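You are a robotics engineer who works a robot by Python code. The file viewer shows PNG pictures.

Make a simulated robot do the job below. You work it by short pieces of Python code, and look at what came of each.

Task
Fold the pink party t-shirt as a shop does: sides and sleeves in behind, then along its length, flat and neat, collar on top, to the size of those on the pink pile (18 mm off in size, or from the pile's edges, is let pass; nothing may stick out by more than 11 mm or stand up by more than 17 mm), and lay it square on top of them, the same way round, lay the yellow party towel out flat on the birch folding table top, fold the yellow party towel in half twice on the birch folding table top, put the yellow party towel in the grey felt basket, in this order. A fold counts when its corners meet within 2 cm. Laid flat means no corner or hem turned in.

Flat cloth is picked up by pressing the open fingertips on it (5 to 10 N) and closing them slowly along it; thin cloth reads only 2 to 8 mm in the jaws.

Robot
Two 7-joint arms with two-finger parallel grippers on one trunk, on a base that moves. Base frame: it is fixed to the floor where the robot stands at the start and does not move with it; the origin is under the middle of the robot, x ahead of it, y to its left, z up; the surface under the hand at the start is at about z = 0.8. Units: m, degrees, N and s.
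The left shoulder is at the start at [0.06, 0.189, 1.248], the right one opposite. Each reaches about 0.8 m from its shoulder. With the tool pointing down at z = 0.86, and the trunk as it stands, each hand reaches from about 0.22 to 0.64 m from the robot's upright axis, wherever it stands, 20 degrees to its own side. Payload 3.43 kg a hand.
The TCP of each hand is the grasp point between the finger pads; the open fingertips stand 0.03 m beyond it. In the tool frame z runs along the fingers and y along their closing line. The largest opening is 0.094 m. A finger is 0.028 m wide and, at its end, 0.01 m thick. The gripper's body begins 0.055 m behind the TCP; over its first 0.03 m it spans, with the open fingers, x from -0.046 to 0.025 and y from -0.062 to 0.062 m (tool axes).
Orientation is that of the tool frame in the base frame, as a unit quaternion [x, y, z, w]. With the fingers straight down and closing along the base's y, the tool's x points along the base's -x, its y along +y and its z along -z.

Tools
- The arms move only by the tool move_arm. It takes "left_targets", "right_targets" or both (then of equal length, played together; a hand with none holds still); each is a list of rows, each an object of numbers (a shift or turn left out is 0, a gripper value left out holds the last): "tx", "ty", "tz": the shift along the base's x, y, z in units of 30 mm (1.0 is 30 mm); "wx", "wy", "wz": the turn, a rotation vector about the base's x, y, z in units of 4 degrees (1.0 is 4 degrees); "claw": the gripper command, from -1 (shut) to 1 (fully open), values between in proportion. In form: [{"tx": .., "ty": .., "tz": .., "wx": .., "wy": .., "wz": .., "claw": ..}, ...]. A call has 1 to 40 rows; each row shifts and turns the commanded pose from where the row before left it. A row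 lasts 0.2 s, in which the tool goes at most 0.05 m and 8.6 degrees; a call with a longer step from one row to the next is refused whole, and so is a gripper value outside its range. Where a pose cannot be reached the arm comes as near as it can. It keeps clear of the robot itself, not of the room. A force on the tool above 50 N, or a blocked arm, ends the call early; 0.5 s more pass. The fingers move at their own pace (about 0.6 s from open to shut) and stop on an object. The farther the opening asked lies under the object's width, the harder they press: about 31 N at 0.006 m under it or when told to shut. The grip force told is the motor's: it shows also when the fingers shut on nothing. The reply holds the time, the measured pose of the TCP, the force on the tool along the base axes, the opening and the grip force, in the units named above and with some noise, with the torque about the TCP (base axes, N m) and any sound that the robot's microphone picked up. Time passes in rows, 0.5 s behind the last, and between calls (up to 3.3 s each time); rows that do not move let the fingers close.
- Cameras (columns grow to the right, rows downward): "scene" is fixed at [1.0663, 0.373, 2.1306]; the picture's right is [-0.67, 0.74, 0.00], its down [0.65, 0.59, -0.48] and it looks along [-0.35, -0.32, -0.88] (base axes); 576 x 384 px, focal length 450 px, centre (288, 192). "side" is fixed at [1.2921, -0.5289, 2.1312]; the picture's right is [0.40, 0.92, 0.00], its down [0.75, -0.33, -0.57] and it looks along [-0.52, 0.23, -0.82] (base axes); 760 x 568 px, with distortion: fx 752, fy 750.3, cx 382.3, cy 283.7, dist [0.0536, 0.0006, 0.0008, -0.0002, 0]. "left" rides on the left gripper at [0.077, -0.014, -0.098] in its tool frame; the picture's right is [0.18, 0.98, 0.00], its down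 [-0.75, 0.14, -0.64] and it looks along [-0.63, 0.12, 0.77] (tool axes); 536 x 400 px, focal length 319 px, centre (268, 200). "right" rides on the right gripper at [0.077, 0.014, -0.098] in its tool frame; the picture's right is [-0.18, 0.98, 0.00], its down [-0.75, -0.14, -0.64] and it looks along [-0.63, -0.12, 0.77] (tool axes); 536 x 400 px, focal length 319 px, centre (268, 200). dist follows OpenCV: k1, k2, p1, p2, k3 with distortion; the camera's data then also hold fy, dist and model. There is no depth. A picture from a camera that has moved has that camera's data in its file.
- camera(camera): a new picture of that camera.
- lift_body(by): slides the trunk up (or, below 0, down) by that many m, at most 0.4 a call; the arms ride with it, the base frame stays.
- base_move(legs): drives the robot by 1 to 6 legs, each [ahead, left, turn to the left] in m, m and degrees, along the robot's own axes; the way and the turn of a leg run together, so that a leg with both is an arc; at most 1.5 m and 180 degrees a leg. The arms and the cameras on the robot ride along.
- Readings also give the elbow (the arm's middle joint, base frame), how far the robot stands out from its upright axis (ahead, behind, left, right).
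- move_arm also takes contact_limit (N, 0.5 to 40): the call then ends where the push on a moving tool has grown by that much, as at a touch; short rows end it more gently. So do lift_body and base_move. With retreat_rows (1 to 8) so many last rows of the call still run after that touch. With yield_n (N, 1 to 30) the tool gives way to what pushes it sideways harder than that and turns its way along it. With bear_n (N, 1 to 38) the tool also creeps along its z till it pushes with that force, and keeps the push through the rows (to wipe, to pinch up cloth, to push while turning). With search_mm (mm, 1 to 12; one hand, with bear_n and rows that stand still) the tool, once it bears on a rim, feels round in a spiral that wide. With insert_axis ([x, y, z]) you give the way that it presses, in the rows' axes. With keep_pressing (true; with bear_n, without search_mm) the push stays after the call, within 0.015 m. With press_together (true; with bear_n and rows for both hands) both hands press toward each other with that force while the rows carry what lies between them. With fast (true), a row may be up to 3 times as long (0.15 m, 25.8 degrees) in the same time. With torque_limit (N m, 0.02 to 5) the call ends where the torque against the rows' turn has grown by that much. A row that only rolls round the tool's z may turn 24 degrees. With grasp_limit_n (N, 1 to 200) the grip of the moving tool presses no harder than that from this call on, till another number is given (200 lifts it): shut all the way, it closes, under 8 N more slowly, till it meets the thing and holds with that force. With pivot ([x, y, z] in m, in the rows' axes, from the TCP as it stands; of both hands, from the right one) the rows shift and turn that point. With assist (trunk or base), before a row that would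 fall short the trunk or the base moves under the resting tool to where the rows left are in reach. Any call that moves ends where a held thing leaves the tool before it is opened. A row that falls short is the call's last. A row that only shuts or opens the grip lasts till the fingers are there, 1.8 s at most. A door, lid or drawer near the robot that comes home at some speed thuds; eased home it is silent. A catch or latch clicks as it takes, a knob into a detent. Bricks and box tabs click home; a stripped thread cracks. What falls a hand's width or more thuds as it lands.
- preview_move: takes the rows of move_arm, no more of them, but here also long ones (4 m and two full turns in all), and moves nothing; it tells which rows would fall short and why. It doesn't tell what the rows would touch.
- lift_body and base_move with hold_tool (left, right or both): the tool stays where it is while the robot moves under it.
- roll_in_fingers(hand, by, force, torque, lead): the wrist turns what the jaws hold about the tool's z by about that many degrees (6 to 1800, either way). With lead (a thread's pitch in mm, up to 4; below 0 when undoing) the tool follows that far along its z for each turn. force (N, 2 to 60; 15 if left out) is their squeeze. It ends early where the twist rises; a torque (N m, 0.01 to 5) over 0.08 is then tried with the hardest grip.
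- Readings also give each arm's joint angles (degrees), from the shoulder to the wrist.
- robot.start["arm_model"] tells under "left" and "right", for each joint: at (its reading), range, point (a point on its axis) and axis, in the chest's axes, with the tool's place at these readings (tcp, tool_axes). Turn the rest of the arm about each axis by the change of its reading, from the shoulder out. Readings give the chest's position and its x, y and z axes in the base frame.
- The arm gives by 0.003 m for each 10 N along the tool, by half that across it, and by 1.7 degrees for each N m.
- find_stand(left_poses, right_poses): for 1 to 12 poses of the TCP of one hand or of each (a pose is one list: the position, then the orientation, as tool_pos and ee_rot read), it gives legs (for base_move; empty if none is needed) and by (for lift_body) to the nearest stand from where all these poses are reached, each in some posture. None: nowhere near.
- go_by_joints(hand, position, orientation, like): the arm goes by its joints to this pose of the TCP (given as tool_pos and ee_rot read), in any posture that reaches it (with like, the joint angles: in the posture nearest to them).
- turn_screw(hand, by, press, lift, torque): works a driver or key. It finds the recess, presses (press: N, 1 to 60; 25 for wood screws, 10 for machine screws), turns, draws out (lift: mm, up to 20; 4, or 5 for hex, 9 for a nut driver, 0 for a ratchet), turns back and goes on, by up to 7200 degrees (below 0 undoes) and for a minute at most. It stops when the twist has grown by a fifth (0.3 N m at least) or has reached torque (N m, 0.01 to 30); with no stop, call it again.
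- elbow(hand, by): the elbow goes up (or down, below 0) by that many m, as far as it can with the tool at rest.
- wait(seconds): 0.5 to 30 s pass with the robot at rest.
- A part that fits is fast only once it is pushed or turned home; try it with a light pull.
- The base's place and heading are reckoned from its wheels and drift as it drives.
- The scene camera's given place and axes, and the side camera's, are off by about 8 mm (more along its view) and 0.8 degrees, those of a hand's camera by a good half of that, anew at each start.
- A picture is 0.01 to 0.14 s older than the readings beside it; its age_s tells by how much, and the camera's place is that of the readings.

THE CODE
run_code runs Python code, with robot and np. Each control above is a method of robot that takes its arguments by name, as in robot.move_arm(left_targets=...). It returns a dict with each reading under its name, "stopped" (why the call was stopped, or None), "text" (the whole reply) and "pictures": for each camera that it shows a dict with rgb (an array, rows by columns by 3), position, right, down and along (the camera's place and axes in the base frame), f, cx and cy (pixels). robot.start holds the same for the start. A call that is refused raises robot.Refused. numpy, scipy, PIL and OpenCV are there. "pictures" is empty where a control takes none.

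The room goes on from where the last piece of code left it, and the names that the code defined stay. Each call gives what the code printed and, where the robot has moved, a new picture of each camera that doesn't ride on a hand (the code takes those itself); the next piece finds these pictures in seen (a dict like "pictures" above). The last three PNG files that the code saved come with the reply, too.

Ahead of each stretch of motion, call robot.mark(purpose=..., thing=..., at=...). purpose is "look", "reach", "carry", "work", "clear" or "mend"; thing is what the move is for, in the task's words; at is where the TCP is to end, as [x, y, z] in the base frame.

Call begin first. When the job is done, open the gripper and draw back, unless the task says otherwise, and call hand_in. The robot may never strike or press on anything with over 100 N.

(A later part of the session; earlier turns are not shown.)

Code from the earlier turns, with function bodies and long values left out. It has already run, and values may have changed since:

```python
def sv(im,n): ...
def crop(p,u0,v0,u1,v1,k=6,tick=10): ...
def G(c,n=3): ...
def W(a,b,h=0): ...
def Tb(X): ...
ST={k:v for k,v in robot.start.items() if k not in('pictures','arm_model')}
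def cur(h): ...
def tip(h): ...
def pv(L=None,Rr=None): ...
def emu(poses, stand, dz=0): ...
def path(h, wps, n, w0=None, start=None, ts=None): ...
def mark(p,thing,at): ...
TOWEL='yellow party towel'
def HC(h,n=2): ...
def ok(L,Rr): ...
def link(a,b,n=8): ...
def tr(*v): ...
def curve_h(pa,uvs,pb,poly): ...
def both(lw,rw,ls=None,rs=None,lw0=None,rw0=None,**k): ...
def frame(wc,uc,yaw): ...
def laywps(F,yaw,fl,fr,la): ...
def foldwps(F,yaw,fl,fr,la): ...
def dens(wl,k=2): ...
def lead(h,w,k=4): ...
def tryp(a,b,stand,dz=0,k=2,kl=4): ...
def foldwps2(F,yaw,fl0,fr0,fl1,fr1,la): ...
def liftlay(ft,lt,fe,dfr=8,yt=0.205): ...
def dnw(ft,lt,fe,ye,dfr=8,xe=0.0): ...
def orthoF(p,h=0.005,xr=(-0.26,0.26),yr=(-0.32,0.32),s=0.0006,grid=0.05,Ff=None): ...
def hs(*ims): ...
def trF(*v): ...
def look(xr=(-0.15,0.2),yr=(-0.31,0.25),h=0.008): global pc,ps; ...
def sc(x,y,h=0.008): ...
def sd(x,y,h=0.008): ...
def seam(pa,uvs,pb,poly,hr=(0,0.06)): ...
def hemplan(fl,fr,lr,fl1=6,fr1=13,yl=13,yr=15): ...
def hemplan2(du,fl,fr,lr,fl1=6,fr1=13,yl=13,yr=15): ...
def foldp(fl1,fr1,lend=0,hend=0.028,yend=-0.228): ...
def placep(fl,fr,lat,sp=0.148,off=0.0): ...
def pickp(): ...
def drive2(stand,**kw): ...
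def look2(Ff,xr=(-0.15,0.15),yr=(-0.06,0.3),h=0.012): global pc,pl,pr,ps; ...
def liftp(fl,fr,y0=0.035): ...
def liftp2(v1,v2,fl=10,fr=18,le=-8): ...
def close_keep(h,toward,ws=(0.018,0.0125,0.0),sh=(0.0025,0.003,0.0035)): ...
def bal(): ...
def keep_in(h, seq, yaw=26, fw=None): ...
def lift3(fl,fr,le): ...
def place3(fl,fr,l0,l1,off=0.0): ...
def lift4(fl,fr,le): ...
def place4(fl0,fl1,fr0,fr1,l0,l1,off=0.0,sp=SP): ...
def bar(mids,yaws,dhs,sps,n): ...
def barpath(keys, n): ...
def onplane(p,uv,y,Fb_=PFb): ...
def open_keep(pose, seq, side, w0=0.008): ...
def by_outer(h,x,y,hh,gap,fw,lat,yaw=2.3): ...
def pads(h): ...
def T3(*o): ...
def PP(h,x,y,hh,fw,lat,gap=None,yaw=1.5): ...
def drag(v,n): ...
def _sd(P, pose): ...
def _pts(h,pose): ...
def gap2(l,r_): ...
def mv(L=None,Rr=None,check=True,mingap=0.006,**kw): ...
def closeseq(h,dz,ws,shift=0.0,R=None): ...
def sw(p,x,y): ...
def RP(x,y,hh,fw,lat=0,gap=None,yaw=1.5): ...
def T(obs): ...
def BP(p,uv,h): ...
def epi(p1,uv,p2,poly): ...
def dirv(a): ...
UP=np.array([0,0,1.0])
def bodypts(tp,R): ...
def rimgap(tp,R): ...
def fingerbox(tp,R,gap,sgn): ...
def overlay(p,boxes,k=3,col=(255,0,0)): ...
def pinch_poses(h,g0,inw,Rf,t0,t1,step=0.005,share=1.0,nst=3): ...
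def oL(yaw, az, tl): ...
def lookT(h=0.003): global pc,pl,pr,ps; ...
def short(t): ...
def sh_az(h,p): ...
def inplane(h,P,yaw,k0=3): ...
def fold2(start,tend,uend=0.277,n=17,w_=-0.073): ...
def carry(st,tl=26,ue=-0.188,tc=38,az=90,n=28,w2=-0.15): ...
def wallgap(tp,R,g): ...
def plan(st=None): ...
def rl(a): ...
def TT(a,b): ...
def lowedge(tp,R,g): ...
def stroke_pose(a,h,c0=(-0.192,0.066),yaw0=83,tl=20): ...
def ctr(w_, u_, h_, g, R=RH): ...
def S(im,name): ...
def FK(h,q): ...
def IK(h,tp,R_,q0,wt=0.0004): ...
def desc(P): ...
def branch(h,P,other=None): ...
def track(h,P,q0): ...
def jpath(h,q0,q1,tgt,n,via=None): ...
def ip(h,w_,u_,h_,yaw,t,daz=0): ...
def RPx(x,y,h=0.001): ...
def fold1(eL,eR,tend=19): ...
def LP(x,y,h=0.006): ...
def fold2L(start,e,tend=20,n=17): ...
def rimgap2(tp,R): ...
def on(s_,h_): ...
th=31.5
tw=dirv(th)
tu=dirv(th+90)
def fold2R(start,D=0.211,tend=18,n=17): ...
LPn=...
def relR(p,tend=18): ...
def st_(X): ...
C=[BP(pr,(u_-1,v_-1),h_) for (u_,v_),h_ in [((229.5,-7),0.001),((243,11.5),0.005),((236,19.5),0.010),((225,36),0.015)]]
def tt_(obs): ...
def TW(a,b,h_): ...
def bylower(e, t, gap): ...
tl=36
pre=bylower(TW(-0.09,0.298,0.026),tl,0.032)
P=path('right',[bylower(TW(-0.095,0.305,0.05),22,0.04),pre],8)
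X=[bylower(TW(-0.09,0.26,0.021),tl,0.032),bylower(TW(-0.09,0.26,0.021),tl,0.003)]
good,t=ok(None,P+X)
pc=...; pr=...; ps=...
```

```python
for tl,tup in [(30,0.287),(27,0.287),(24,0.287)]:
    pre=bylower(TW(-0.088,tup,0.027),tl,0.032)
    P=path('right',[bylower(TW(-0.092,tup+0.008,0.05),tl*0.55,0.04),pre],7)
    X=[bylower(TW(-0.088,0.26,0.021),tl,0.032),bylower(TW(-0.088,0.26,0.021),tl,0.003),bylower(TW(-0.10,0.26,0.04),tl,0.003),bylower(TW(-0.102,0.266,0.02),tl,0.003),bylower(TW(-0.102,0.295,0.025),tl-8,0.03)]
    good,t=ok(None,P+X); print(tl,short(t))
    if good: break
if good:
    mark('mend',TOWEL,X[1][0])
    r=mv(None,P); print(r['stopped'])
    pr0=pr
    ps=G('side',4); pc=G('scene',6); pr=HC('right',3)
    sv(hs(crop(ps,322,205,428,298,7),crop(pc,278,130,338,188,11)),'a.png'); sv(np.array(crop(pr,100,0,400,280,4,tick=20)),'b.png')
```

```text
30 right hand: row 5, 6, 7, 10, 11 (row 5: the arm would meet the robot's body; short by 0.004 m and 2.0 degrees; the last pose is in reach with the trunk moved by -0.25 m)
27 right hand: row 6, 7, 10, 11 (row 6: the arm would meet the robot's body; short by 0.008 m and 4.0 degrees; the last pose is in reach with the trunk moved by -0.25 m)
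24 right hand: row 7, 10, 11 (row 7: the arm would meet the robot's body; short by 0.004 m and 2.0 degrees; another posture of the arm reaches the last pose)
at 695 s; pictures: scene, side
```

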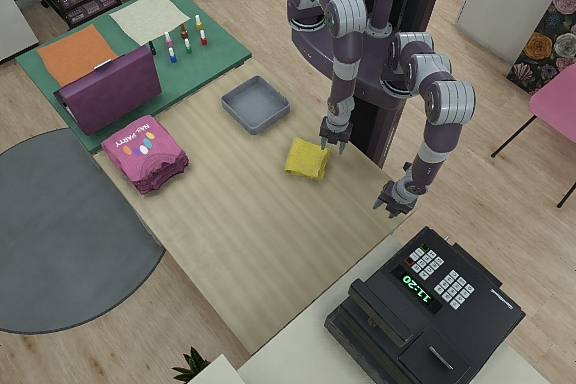

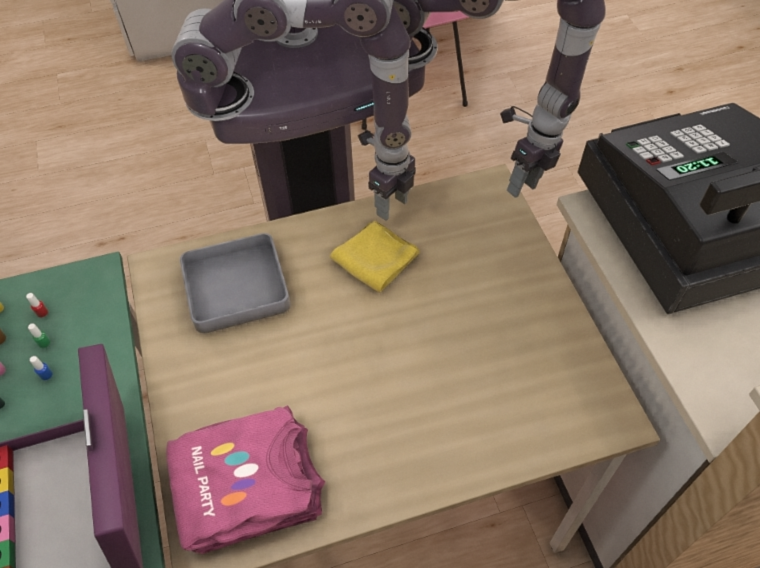

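```python
ql=np.array(ST['left_joint angles']); qr=np.array(ST['right_joint angles'])
lst=(tip('left'),cur('left')[1],None); rst=(tip('right'),cur('right')[1],None)
park=(W(-0.27,-0.37,0.17),oL(0,70,15),None)
for stand in [(-0.555,0.01,0),(-0.555,-0.02,0),(-0.57,0.02,-8)]:
    tl=48
    K=[bylower(TW(-0.09,0.33,0.06),35,0.03),bylower(TW(-0.09,0.305,0.028),tl,0.03),bylower(TW(-0.09,0.26,0.024),tl,0.003),bylower(TW(-0.10,0.26,0.045),tl,0.003),bylower(TW(-0.10,0.31,0.04),20,0.04)]+LPn[1:]
    E=emu(K,stand); Lp=link(lst,E[0],5)
    for a,b in zip(E[:-1],E[1:]): Lp+=link(a,b,3)
    Rp=link(rst,emu([park],stand)[0],8); Rp+=[Rp[-1]]*(len(Lp)-8)
    print(stand,len(Lp),short(pv(Lp,Rp)['text'])[:400],round(min(gap2(a,b) for a,b in zip(Lp,Rp)),3))
    Q=track('left',Lp,ql); print('   ',Q[4::3,4].round(0),Q[4::3,5].round(0),Q[4::3,6].round(0),Q[:,7].max().round(1))
```

```text
(-0.555, 0.01, 0) 38 left hand: row 31, 32 (row 31: the arm would meet the other arm; short by 0.008 m and 0.0 degrees; the last pose is in reach with the trunk moved by -0.3 m) | right hand: row 4, 5, 6, 7, 8, 9, 10, 11, 12, 13, 14, 15, 16, 17, 18, 19, 20, 21, 22, 23, 24, 25, 26, 27, 28, 29, 30, 31 (row 4: the arm would meet the robot's body; short by 0.015 m and 1.0 degrees; another posture of the arm reaches the la 0.112
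    [ -62.  -76.  -68.  -67.  -34.  -28.  -47.  -56.  -81. -121.  -75.  -61.] [-40. -49. -53. -54. -36. -29. -40. -29. -17. -17. -19. -23.] [ 48.  55.  56.  53.  44.  45.  53.  73. 113. 170. 118.  98.] 2.5
(-0.555, -0.02, 0) 38 left hand: row 32 (row 32: the arm would meet the other arm; short by 0.057 m and 2.0 degrees; the last pose is in reach with the trunk moved by -0.3 m) | right hand: row 4, 5, 6, 7, 8, 9, 10, 11, 12, 13, 14, 15, 16, 17, 18, 19, 20, 21, 22, 23, 24, 25, 26, 27, 28, 29, 30, 31, 32 (row 4: the arm would meet the robot's body; short by 0.015 m and 1.0 degrees; another posture of the arm reaches the la 0.112
    [ -71.  -84.  -76.  -74.  -39.  -32.  -53.  -63.  -81. -120.  -69.  -59.] [-37. -46. -49. -50. -33. -26. -37. -27. -18. -17. -21. -25.] [ 53.  60.  59.  56.  43.  43.  53.  73. 107. 166. 108.  90.] 0.0
(-0.57, 0.02, -8) 38 every row is in reach 0.112
    [ -61.  -76.  -68.  -67.  -32.  -26.  -46.  -53.  -74. -120.  -69.  -57.] [-41. -49. -53. -54. -38. -31. -42. -30. -17. -16. -19. -24.] [ 45.  52.  53.  50.  42.  43.  50.  69. 107. 170. 113.  94.] 1.5
at 695 s; pictures: scene, side
```

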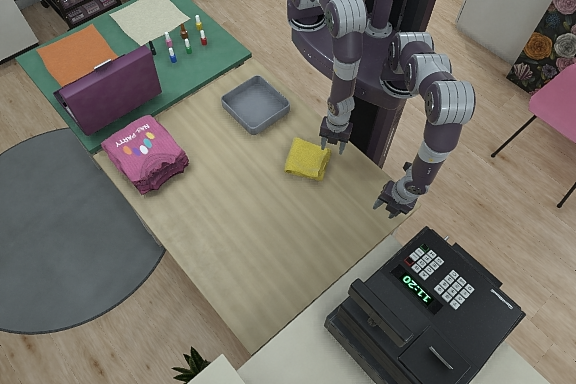

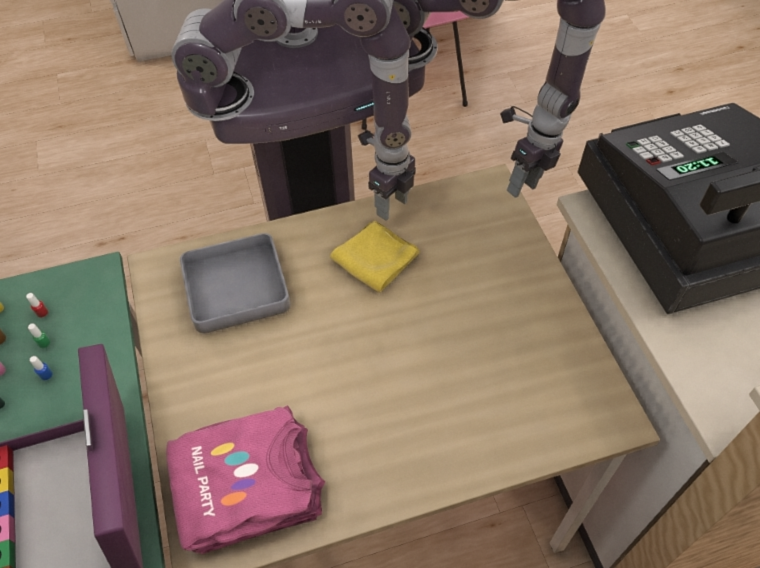

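```python
mark('mend',TOWEL,TW(-0.09,0.29,0.03))
r=drive2((-0.56,0.0,-4))
tl=46
lw=[bylower(TW(-0.09,0.36,0.07),28,0.034),bylower(TW(-0.088,0.312,0.034),tl,0.03)]
rw=[(W(-0.255,-0.08,0.15),oL(12,30,8),0.05),(W(-0.28,-0.37,0.17),oL(0,70,15),0.05)]
L,Rr=both(lw,rw,lin=0.044)
good,t=ok(L,Rr); print(len(L),short(t),min(gap2(a,b) for a,b in zip(L,Rr)),np.round([Tb(a[0]) for a in Rr[::3]],2))
if good:
    r=mv(L,Rr); print(r['stopped'])
    ps=G('side',4); pc=G('scene',6); pl=HC('left',3)
    sv(hs(crop(ps,322,205,428,298,7),crop(pc,278,130,338,188,11)),'a.png'); sv(np.array(crop(pl,100,0,400,280,4,tick=20)),'b.png')
```

```text
left tip [-0.2448  0.3579  0.0997] F [0.5, 0.6, 0.0] w 0.0449 gf 0.0 J [46.9, 64.3, -11.8, 128.2, -116.5, -11.3, 86.5]
right tip [-0.3349  0.0806  0.0779] F [0.0, 0.4, 0.4] w 0.0505 gf 0.0 J [-61.2, 50.7, 20.7, 106.7, -15.7, 2.9, 49.3]
t 696.8 base [-0.0194, -0.2617, -10.4] chest [-0.0156, -0.2631, 1.2661]
stand [-0.566  0.003] -3.9 None
15 every row is in reach 0.16309531508526282 [[-0.33  0.07  0.09]
 [-0.28  0.01  0.12]
 [-0.25 -0.1   0.15]
 [-0.25 -0.23  0.17]
 [-0.27 -0.33  0.17]]
left tip [-0.233   0.2108  0.0444] F [0.3, 0.2, 0.0] w 0.03 gf 0.0 J [49.1, 81.3, 2.5, 120.0, -79.4, -45.1, 56.4]
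right tip [-0.2807 -0.3699  0.1702] F [0.0, 0.3, 0.5] w 0.0505 gf 0.0 J [44.0, 49.2, -7.4, 132.0, -133.6, -18.5, 86.2]
t 700.9 base [-0.0193, -0.2616, -10.4] chest [-0.0157, -0.2654, 1.2661]
None
at 701 s; pictures: scene, side, a.png, b.png
```

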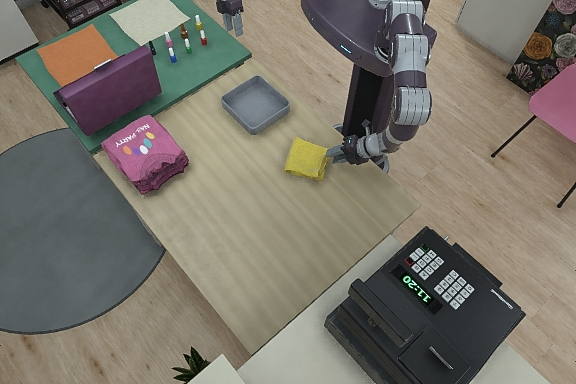

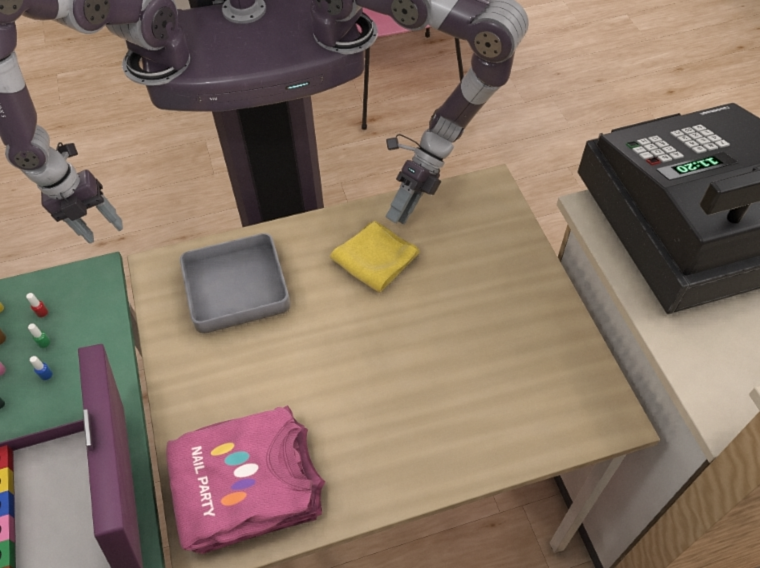

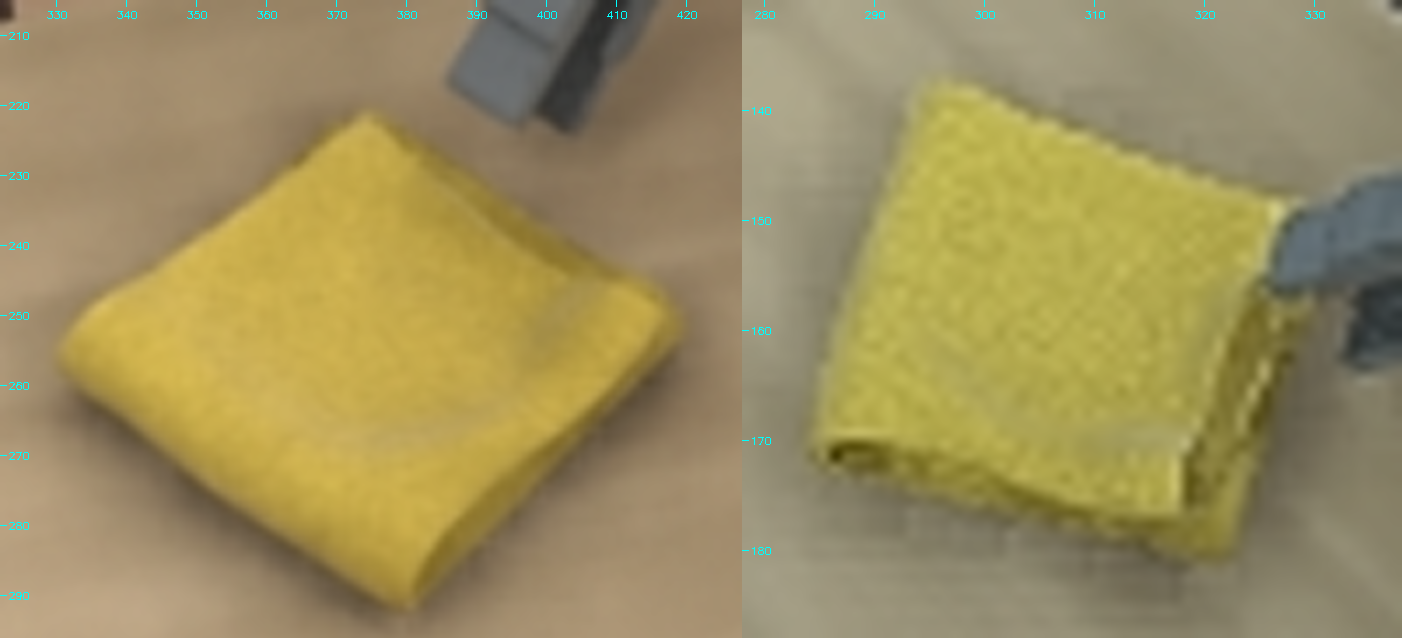

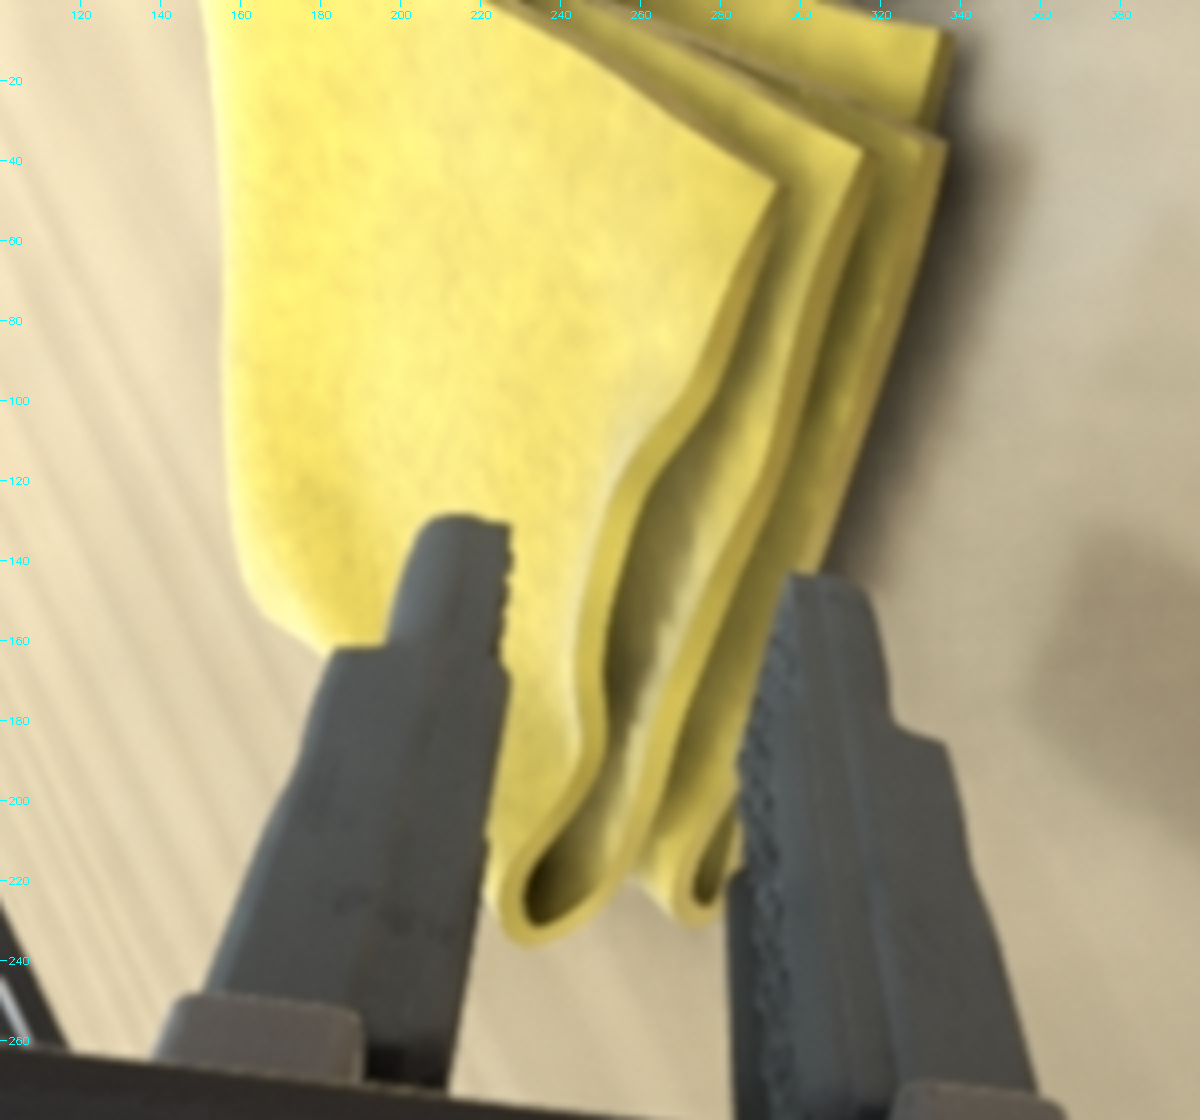

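```python
o=np.array([1,4.0])
def lo(u_,v_): return tuple(np.array([u_,v_])+o)
CC=[]
for nm,a,b in [('c1',(335,8),(228.5,-8)),('c2',(331.5,34),(242,10.5)),('c3',(315.5,37),(235,18.5)),('c4',(294,45),(224,35))]:
    X,e=tt_([(pl,lo(*a)),(pr,b)]); CC.append(X); print(nm,X,e)
CC=np.array(CC); print(np.round(np.linalg.norm(CC[:,None]-CC[None],axis=2),4))
top=[(225,36),(229,80),(228,110),(231,140),(240,165),(248,185),(251,205),(257,221)]
inn=[(236,20),(241,50),(249,90),(255,140),(262,175),(264,205)]
for uv in [(283,66),(272,93),(258,112),(249,135),(244,160),(245,185)]: X,e=epi(pl,lo(*uv),pr,[(a-1,b-1) for a,b in top]); print('top',uv,st_(X),e)
for uv in [(303,63),(294,100),(285,125),(273,155),(263,180)]: X,e=epi(pl,lo(*uv),pr,[(a-1,b-1) for a,b in inn]); print('inner',uv,st_(X),e)
print(st_(Tb(tip('left'))))
```

```text
c1 [-0.1519  0.2809 -0.0129] [0.0023, 0.0023]
c2 [-0.1422  0.2871 -0.007 ] [0.0025, 0.0025]
c3 [-0.1399  0.2831  0.0001] [0.0027, 0.0027]
c4 [-0.1341  0.2758  0.0061] [0.0027, 0.0027]
[[0.     0.0129 0.0178 0.0265]
 [0.0129 0.     0.0085 0.0191]
 [0.0178 0.0085 0.     0.0111]
 [0.0265 0.0191 0.0111 0.    ]]
top (283, 66) [-0.1194  0.2725  0.007 ] 0.0001
top (272, 93) [-0.1027  0.2682  0.0063] 0.0001
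top (258, 112) [-0.0907  0.2659  0.0124] 0.0
top (249, 135) [-0.0748  0.2638  0.0144] 0.0001
top (244, 160) [-0.0574  0.2653  0.0165] 0.0
top (245, 185) [-0.0347  0.2655  0.0115] 0.0
inner (303, 63) [-0.1244  0.2821  0.0032] 0.0001
inner (294, 100) [-0.1036  0.2813  0.0017] 0.0002
inner (285, 125) [-0.0871  0.2796  0.002 ] 0.0002
inner (273, 155) [-0.0646  0.2776  0.0038] 0.0002
inner (263, 180) [-0.0458  0.2775  0.0079] 0.0002
[-0.0885  0.3015  0.0444]
at 701 s; pictures: none, as the robot has not moved
```

```python
a_=BP(pl,lo(335,8),0.0065); b_=BP(pr,(228.5,-8),0.0005); print(st_(a_),st_(b_))
prs=dict(pr); prs['position']=pr['position']+(W(*a_)-W(*b_))
CC=[]
for nm,a,b in [('c1',(335,8),(228.5,-8)),('c2',(331.5,34),(242,10.5)),('c3',(315.5,37),(235,18.5)),('c4',(294,45),(224,35))]:
    X,e=tt_([(pl,lo(*a)),(prs,b)]); CC.append(X); print(nm,X,e)
CC=np.array(CC); print(np.round(np.linalg.norm(CC[:,None]-CC[None],axis=2),4))
for uv in [(283,66),(272,93),(258,112),(249,135),(244,160),(245,185)]: X,e=epi(pl,lo(*uv),prs,[(a-1,b-1) for a,b in top]); print('top',uv,st_(X),e)
for uv in [(303,63),(294,100),(285,125),(273,155),(263,180)]: X,e=epi(pl,lo(*uv),prs,[(a-1,b-1) for a,b in inn]); print('inner',uv,st_(X),e)
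print('side c4',st_(T([(pl,lo(294,45)),(ps,(374.5,221.2))])[0]),'scene',st_(T([(pl,lo(294,45)),(pc,(326.5,148.3))])[0]))
print('table by side at corner c2',st_(BP(pl,lo(331.5,34),0.011)))
```

```text
[-0.1525  0.294   0.0065] [-0.1556  0.2825  0.0005]
c1 [-0.1525  0.294   0.0065] [0.0001, 0.0001]
c2 [-0.1437  0.2997  0.012 ] [0.0001, 0.0001]
c3 [-0.1415  0.2958  0.0175] [0.0001, 0.0001]
c4 [-0.1359  0.2886  0.0219] [0.0002, 0.0002]
[[0.     0.0118 0.0157 0.0233]
 [0.0118 0.     0.0071 0.0168]
 [0.0157 0.0071 0.     0.0101]
 [0.0233 0.0168 0.0101 0.    ]]
top (283, 66) [-0.1265  0.2874  0.0248] 0.0001
top (272, 93) [-0.1125  0.2849  0.0257] 0.0001
top (258, 112) [-0.102   0.2822  0.0301] 0.0
top (249, 135) [-0.0873  0.2792  0.0306] 0.0001
top (244, 160) [-0.0696  0.2779  0.0297] 0.0
top (245, 185) [-0.0491  0.2779  0.025 ] 0.0001
inner (303, 63) [-0.1304  0.2955  0.0212] 0.0001
inner (294, 100) [-0.1122  0.2946  0.0197] 0.0002
inner (285, 125) [-0.0982  0.2938  0.0208] 0.0002
inner (273, 155) [-0.0793  0.2921  0.0224] 0.0001
inner (263, 180) [-0.062   0.2912  0.025 ] 0.0001
side c4 [-0.1371  0.2869  0.021 ] scene [-0.1364  0.2777  0.0159]
table by side at corner c2 [-0.1436  0.2991  0.011 ]
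at 701 s; pictures: none, as the robot has not moved
```

```python
P=[bylower(TW(-0.089,a,b),tl,0.03) for a,b in [(0.303,0.033),(0.294,0.031),(0.288,0.027),(0.285,0.0235),(0.279,0.0225),(0.272,0.0225),(0.266,0.0228)]]
good,t=ok(P,None); print(short(t))
if good:
    mark('mend',TOWEL,P[-1][0])
    r=mv(P,None); print(r['stopped'])
    pl1=pl; pl=HC('left',3); ps=G('side',4)
    sv(np.array(crop(pl,130,0,430,280,4,tick=20)),'b.png'); sv(np.array(crop(ps,322,205,428,298,7)),'a.png')
```

```text
every row is in reach
left tip [-0.2094  0.1718  0.0346] F [0.2, 0.6, 0.2] w 0.03 gf 0.0 J [38.5, 83.0, 4.1, 118.2, -70.0, -50.0, 55.6]
right tip [-0.2808 -0.3701  0.1703] F [0.1, 0.1, 0.5] w 0.0505 gf 0.1 J [44.0, 49.2, -7.3, 132.1, -133.5, -18.5, 86.0]
t 702.8 base [-0.0193, -0.2616, -10.4] chest [-0.0156, -0.2656, 1.2661]
None
at 703 s; pictures: scene, side, b.png, a.png
```

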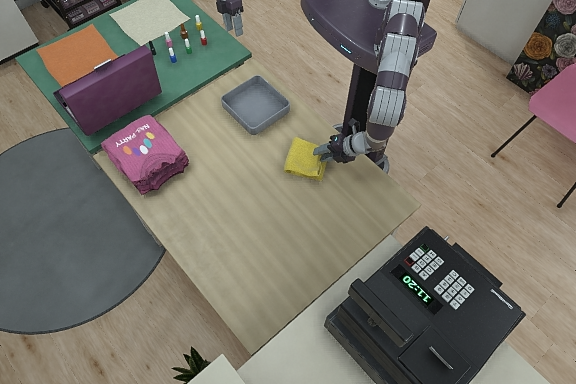

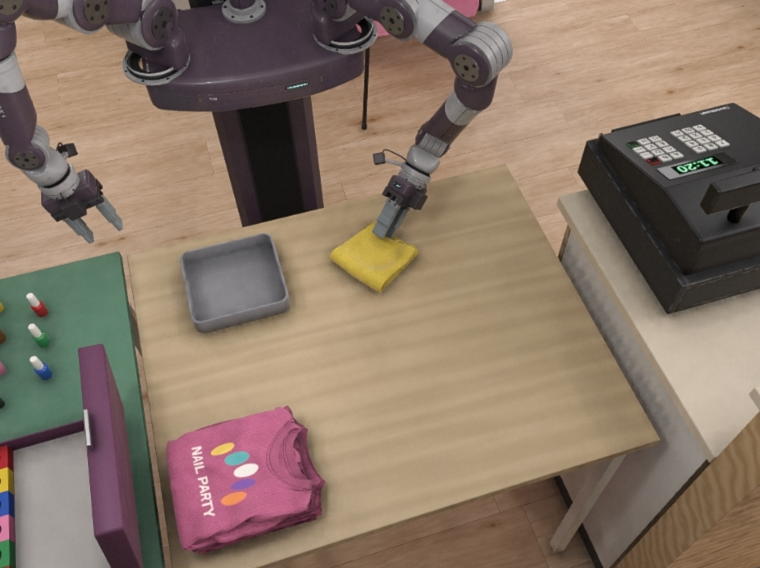

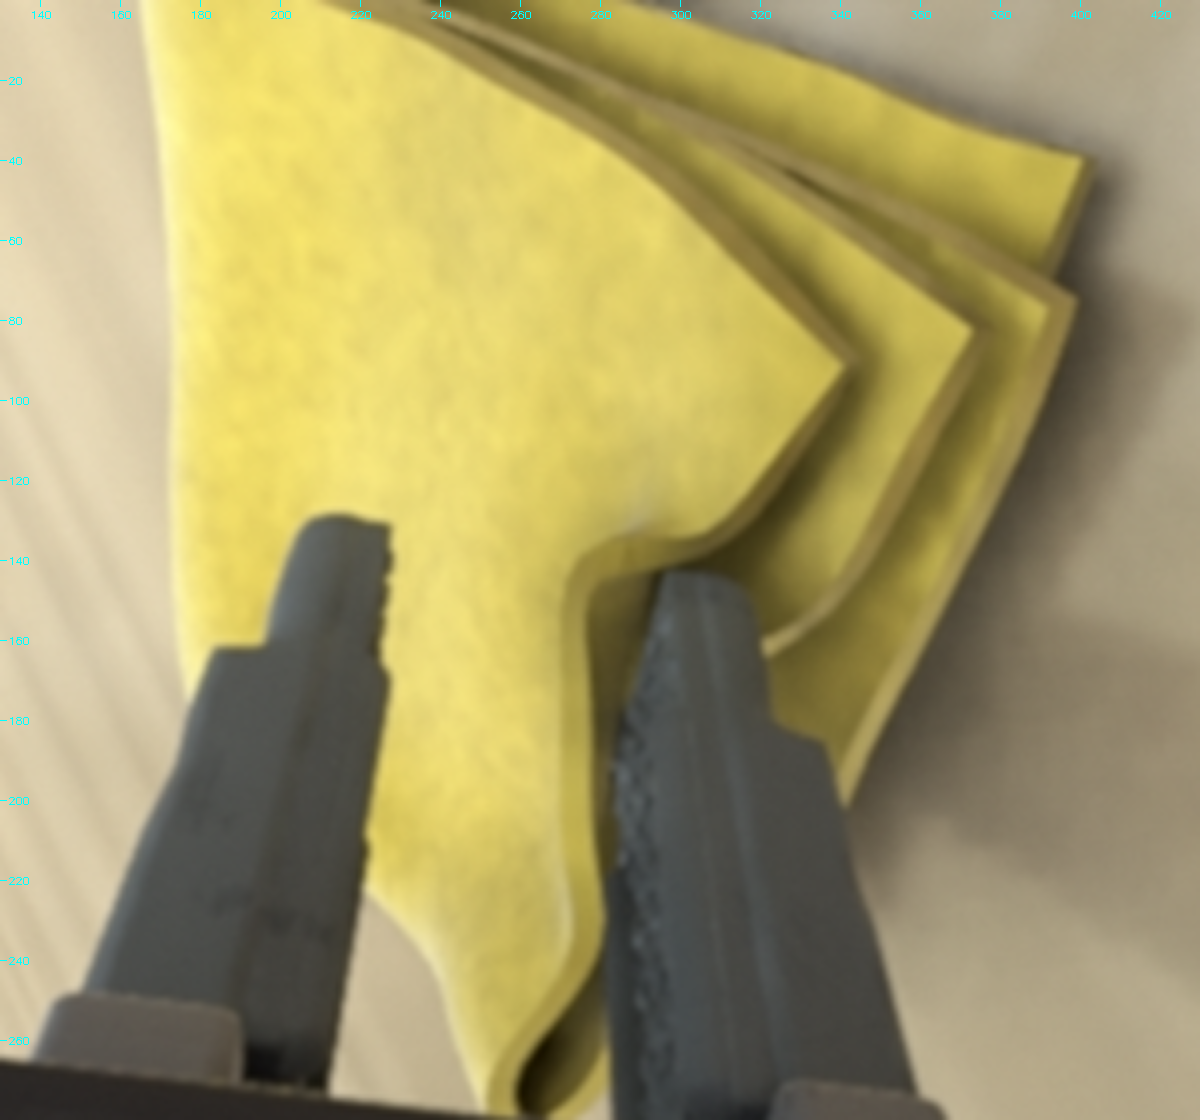

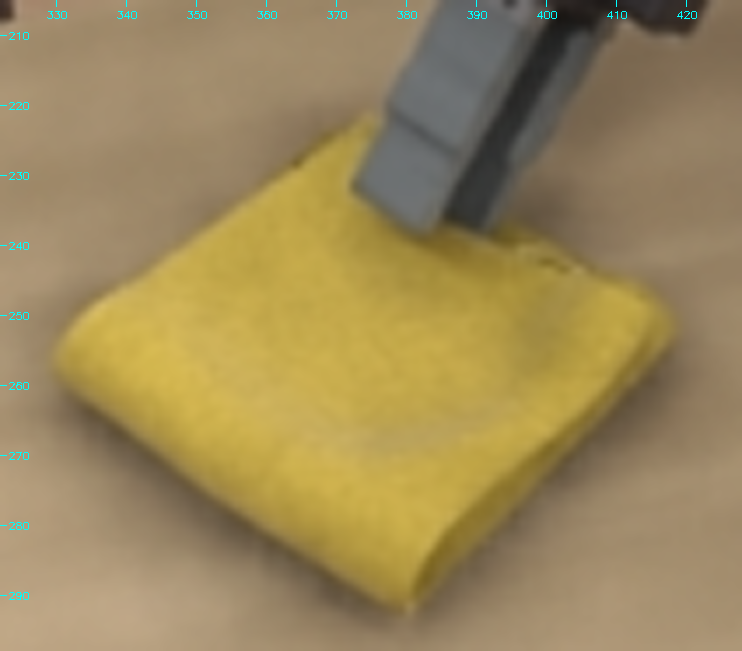

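```python
P=[bylower(TW(-0.089,a,b),tl,g_) for a,b,g_ in [(0.264,0.026,0.03),(0.261,0.027,0.024),(0.261,0.027,0.017),(0.261,0.027,0.011),(0.261,0.027,0.004)]]
P[-1]=(P[-1][0],P[-1][1],0.0); P+=[(P[-1][0],P[-1][1],None)]*2
r=mv(P,None,grasp_limit_n=15); print(r['stopped'])
pl=HC('left',3); ps=G('side',4)
sv(np.array(crop(pl,130,0,430,280,4,tick=20)),'b.png'); sv(np.array(crop(ps,322,205,428,298,7)),'a.png')
```

```text
left tip [-0.2116  0.175   0.0281] F [0.3, 0.5, 0.2] w 0.0024 gf 31.0 J [39.5, 84.1, 4.0, 117.0, -71.0, -49.6, 56.3]
right tip [-0.2809 -0.37    0.1703] F [0.4, 0.2, 0.2] w 0.0505 gf 0.0 J [44.0, 49.2, -7.3, 132.1, -133.6, -18.5, 86.1]
t 704.2 base [-0.0193, -0.2616, -10.4] chest [-0.0157, -0.2655, 1.2661]
None
at 704 s; pictures: scene, side, b.png, a.png
```

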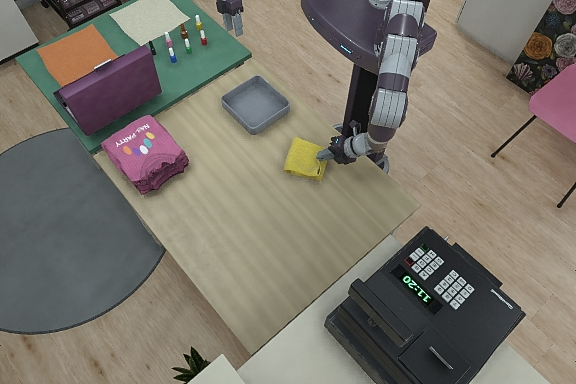

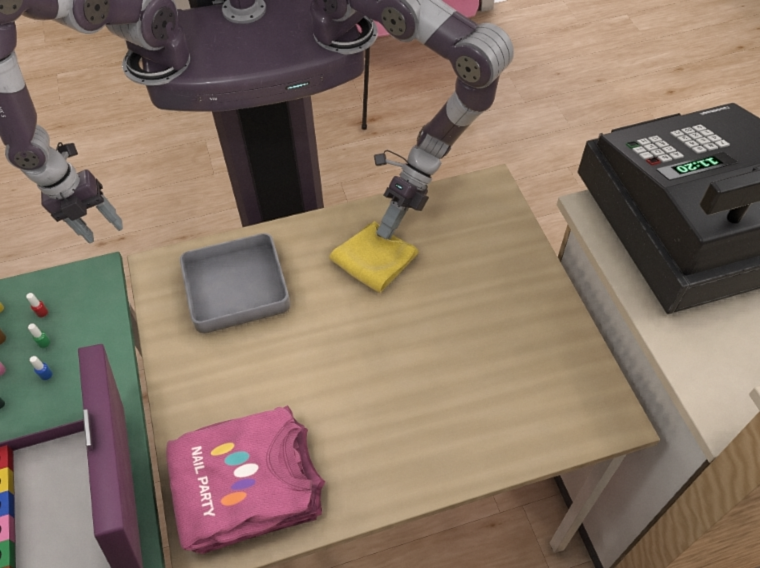

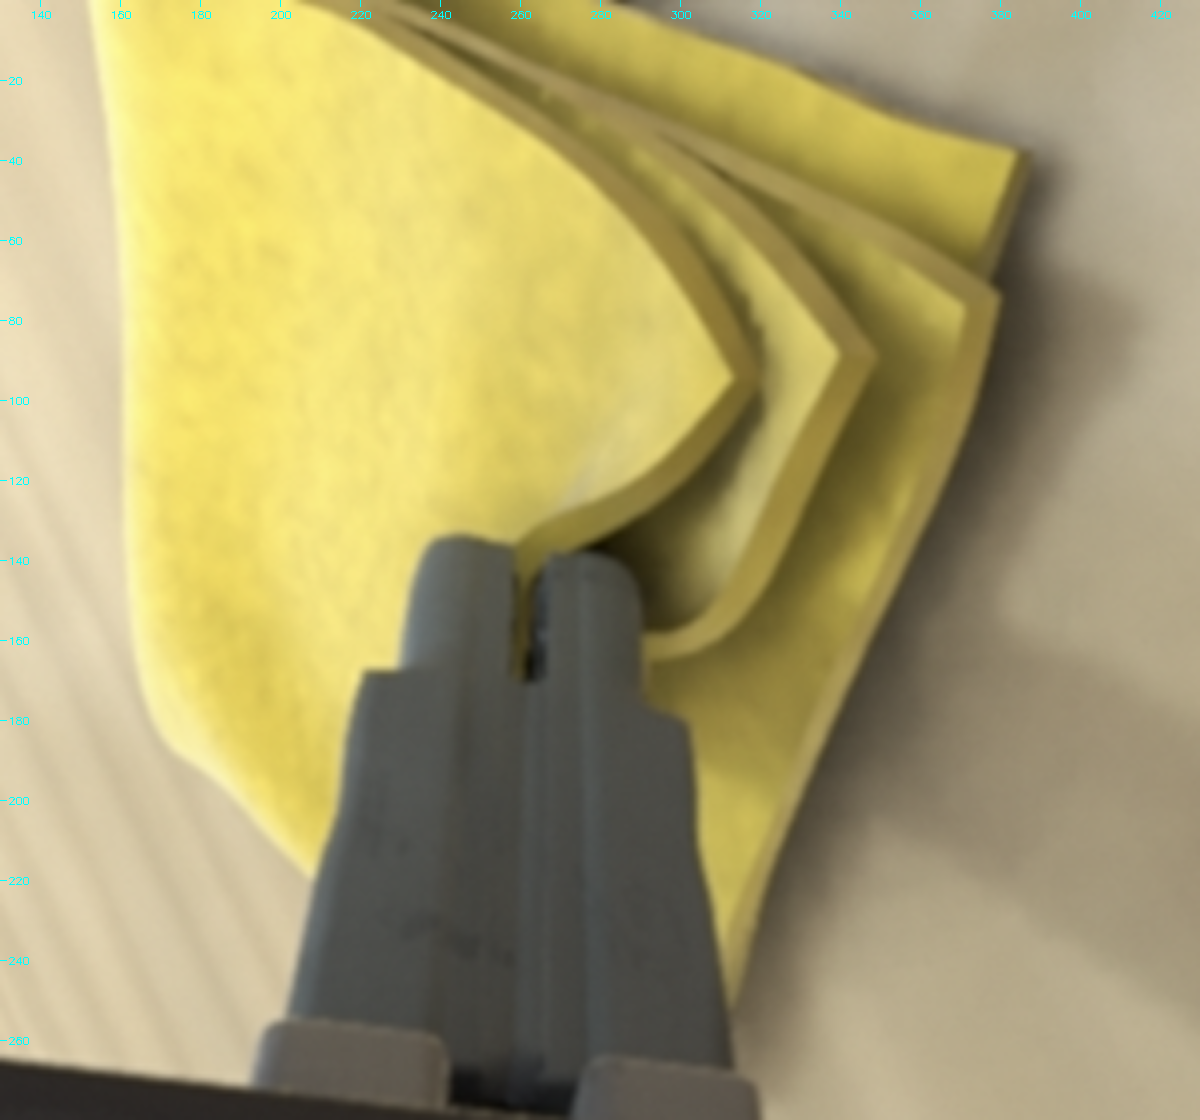

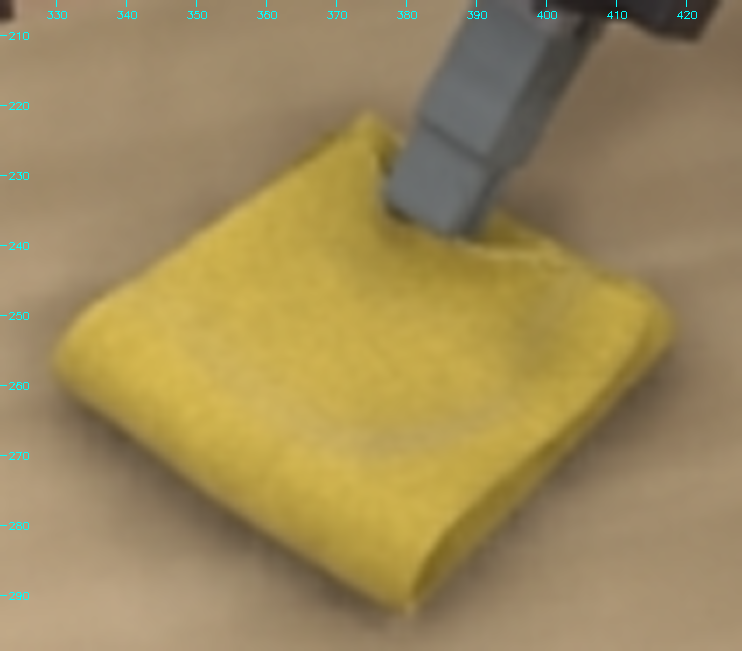

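```python
K=[(-0.089,0.266,0.036),(-0.089,0.268,0.046),(-0.091,0.268,0.055),(-0.098,0.268,0.058),(-0.104,0.270,0.055),(-0.105,0.275,0.046),(-0.105,0.279,0.037),(-0.105,0.281,0.030)]
P=[bylower(TW(*k_),tl,0.003)[:2]+(None,) for k_ in K]
good,t=ok(P,None); print(short(t))
mark('mend',TOWEL,P[-1][0])
r=mv(P,None); print(r['stopped'])
pl=HC('left',3); ps=G('side',4); pc=G('scene',6)
sv(np.array(crop(pl,130,0,430,280,4,tick=20)),'b.png'); sv(hs(crop(ps,322,205,428,298,7),crop(pc,278,130,338,188,11)),'a.png')
```

```text
every row is in reach
left tip [-0.2356  0.1829  0.0308] F [0.4, 0.1, -0.1] w 0.0027 gf 16.2 J [44.7, 83.4, 6.1, 118.5, -72.8, -48.2, 51.8]
right tip [-0.2808 -0.37    0.1703] F [0.4, 0.5, 0.5] w 0.0505 gf 0.1 J [44.0, 49.2, -7.3, 132.1, -133.6, -18.5, 86.1]
t 706.2 base [-0.0193, -0.2616, -10.4] chest [-0.0156, -0.2654, 1.2661]
None
at 707 s; pictures: scene, side, b.png, a.png
```

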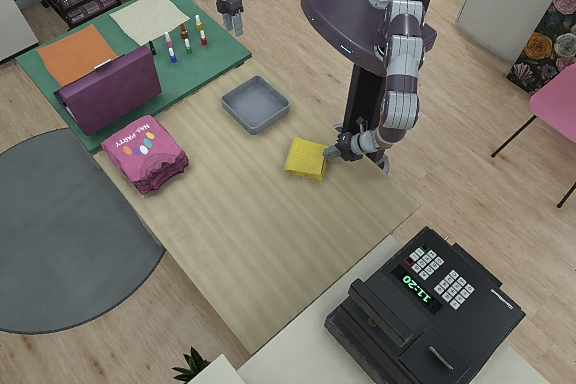

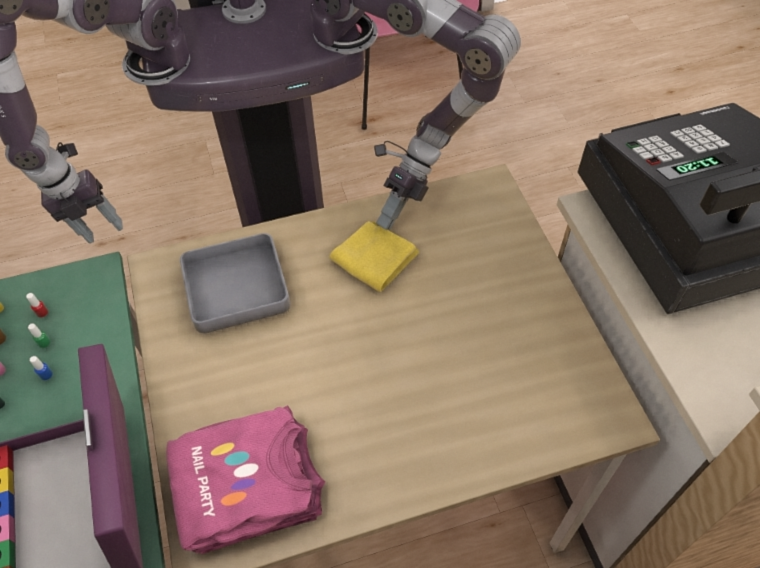

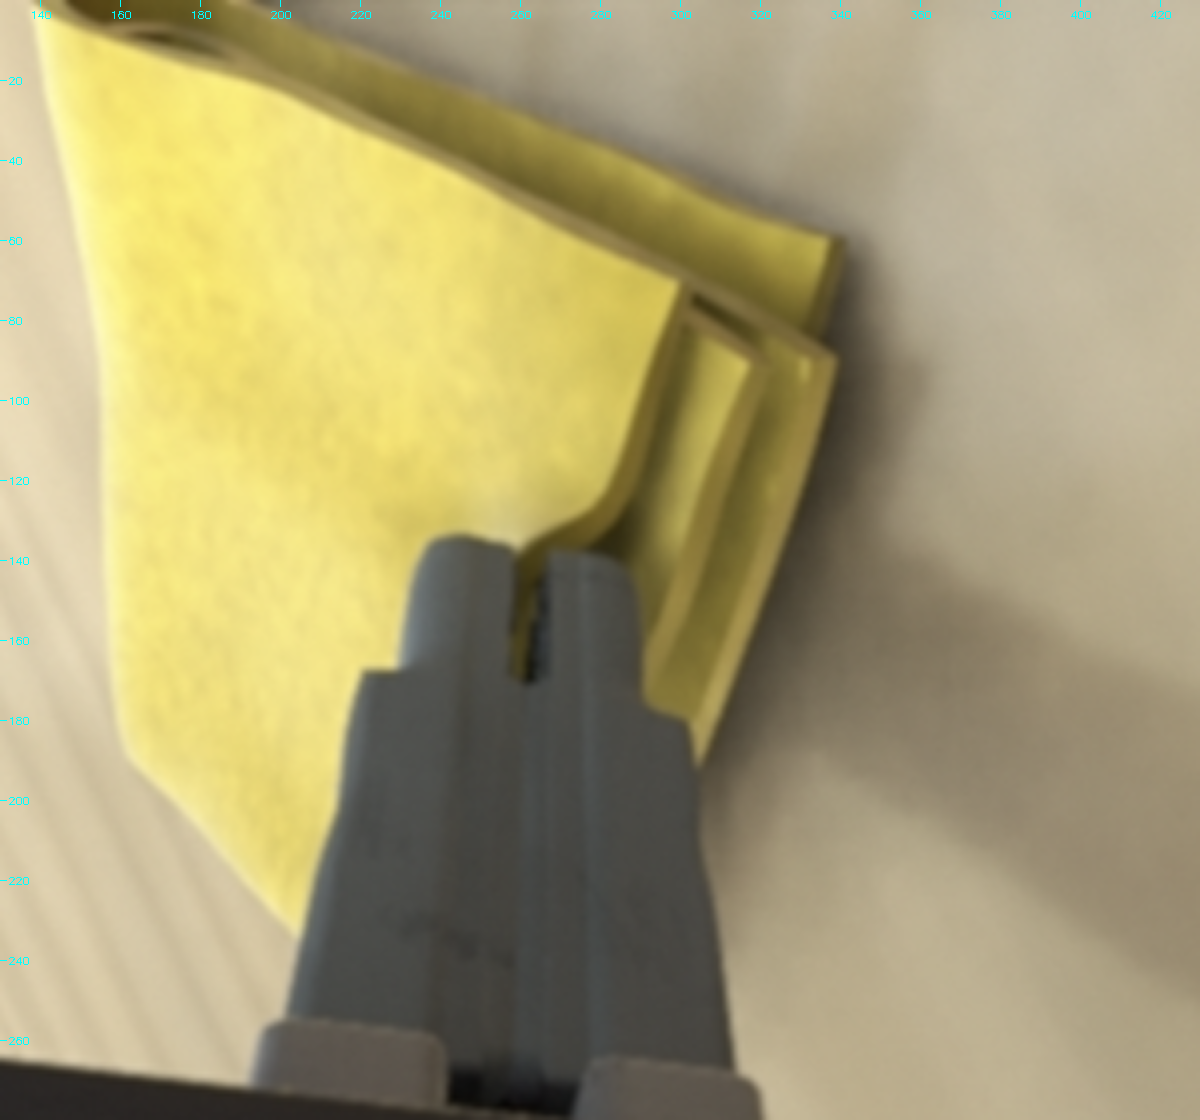

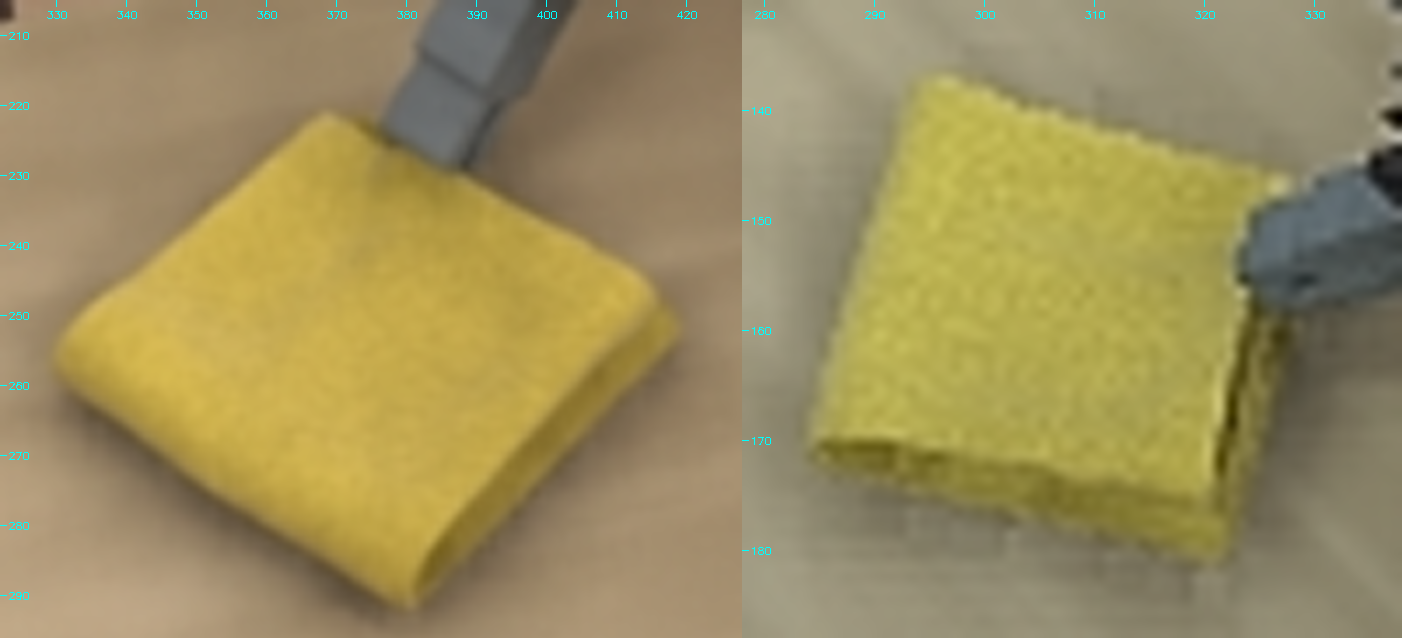

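```python
def corners(pp,px,hs_=(0.0065,0.012,0.017,0.0215)):
    C=np.array([st_(BP(pp,lo(*a),h_)) for a,h_ in zip(px,hs_)]); print(C)
    D=C[:,None]-C[None]; print('3D',np.round(np.linalg.norm(D,axis=2).max(),4),'plan',np.round(np.linalg.norm(D[...,:2],axis=2).max(),4)); print(np.round(np.linalg.norm(D,axis=2),4)); return C
C=corners(pl,[(337,59.5),(332,93),(317.5,91),(300,70.5)])
print('c4 side',tt_([(pl,lo(300,70.5)),(ps,(368.5,221))]),'scene',tt_([(pl,lo(300,70.5)),(pc,(327,146))]))
```

```text
[[-0.1546  0.2891  0.0065]
 [-0.1435  0.295   0.012 ]
 [-0.1434  0.2911  0.017 ]
 [-0.1493  0.2833  0.0215]]
3D 0.0169 plan 0.0131
[[0.     0.0137 0.0155 0.0169]
 [0.0137 0.     0.0063 0.0161]
 [0.0155 0.0063 0.     0.0108]
 [0.0169 0.0161 0.0108 0.    ]]
c4 side (array([-0.1493,  0.2801,  0.0186]), [0.0014, 0.0014]) scene (array([-0.1483,  0.2753,  0.0161]), [0.0035, 0.0035])
at 707 s; pictures: none, as the robot has not moved
```

```python
K=[(-0.1055,0.283,0.0265,0.003,46,None),(-0.1055,0.283,0.0265,0.012,46,0.012),(-0.1055,0.286,0.027,0.022,45,0.022),(-0.104,0.296,0.029,0.03,43,0.03),(-0.10,0.307,0.033,0.036,39,0.036),(-0.095,0.315,0.038,0.042,34,0.042),(-0.09,0.320,0.042,0.046,29,0.046)]
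P=[bylower(TW(a,b,c),t_,g_)[:2]+(w_,) for a,b,c,g_,t_,w_ in K]
good,t=ok(P,None); print(short(t))
mark('clear',TOWEL,P[-1][0])
r=mv(P,None); print(r['stopped'])
pl=HC('left',3); ps=G('side',4); pc=G('scene',6)
sv(np.array(crop(pl,130,0,430,280,4,tick=20)),'b.png'); sv(hs(crop(ps,322,205,428,298,7),crop(pc,278,130,338,188,11)),'a.png')
```

```text
every row is in reach
left tip [-0.2336  0.2085  0.0534] F [0.5, 0.5, -0.4] w 0.0456 gf 0.2 J [35.4, 70.0, 6.8, 127.4, -53.2, -36.9, 46.9]
right tip [-0.2807 -0.3703  0.17  ] F [0.0, 0.3, 0.2] w 0.0505 gf 0.2 J [44.0, 49.2, -7.3, 132.1, -133.5, -18.5, 86.0]
t 708.4 base [-0.0193, -0.2616, -10.4] chest [-0.0155, -0.2663, 1.266]
None
at 708 s; pictures: scene, side, b.png, a.png
```

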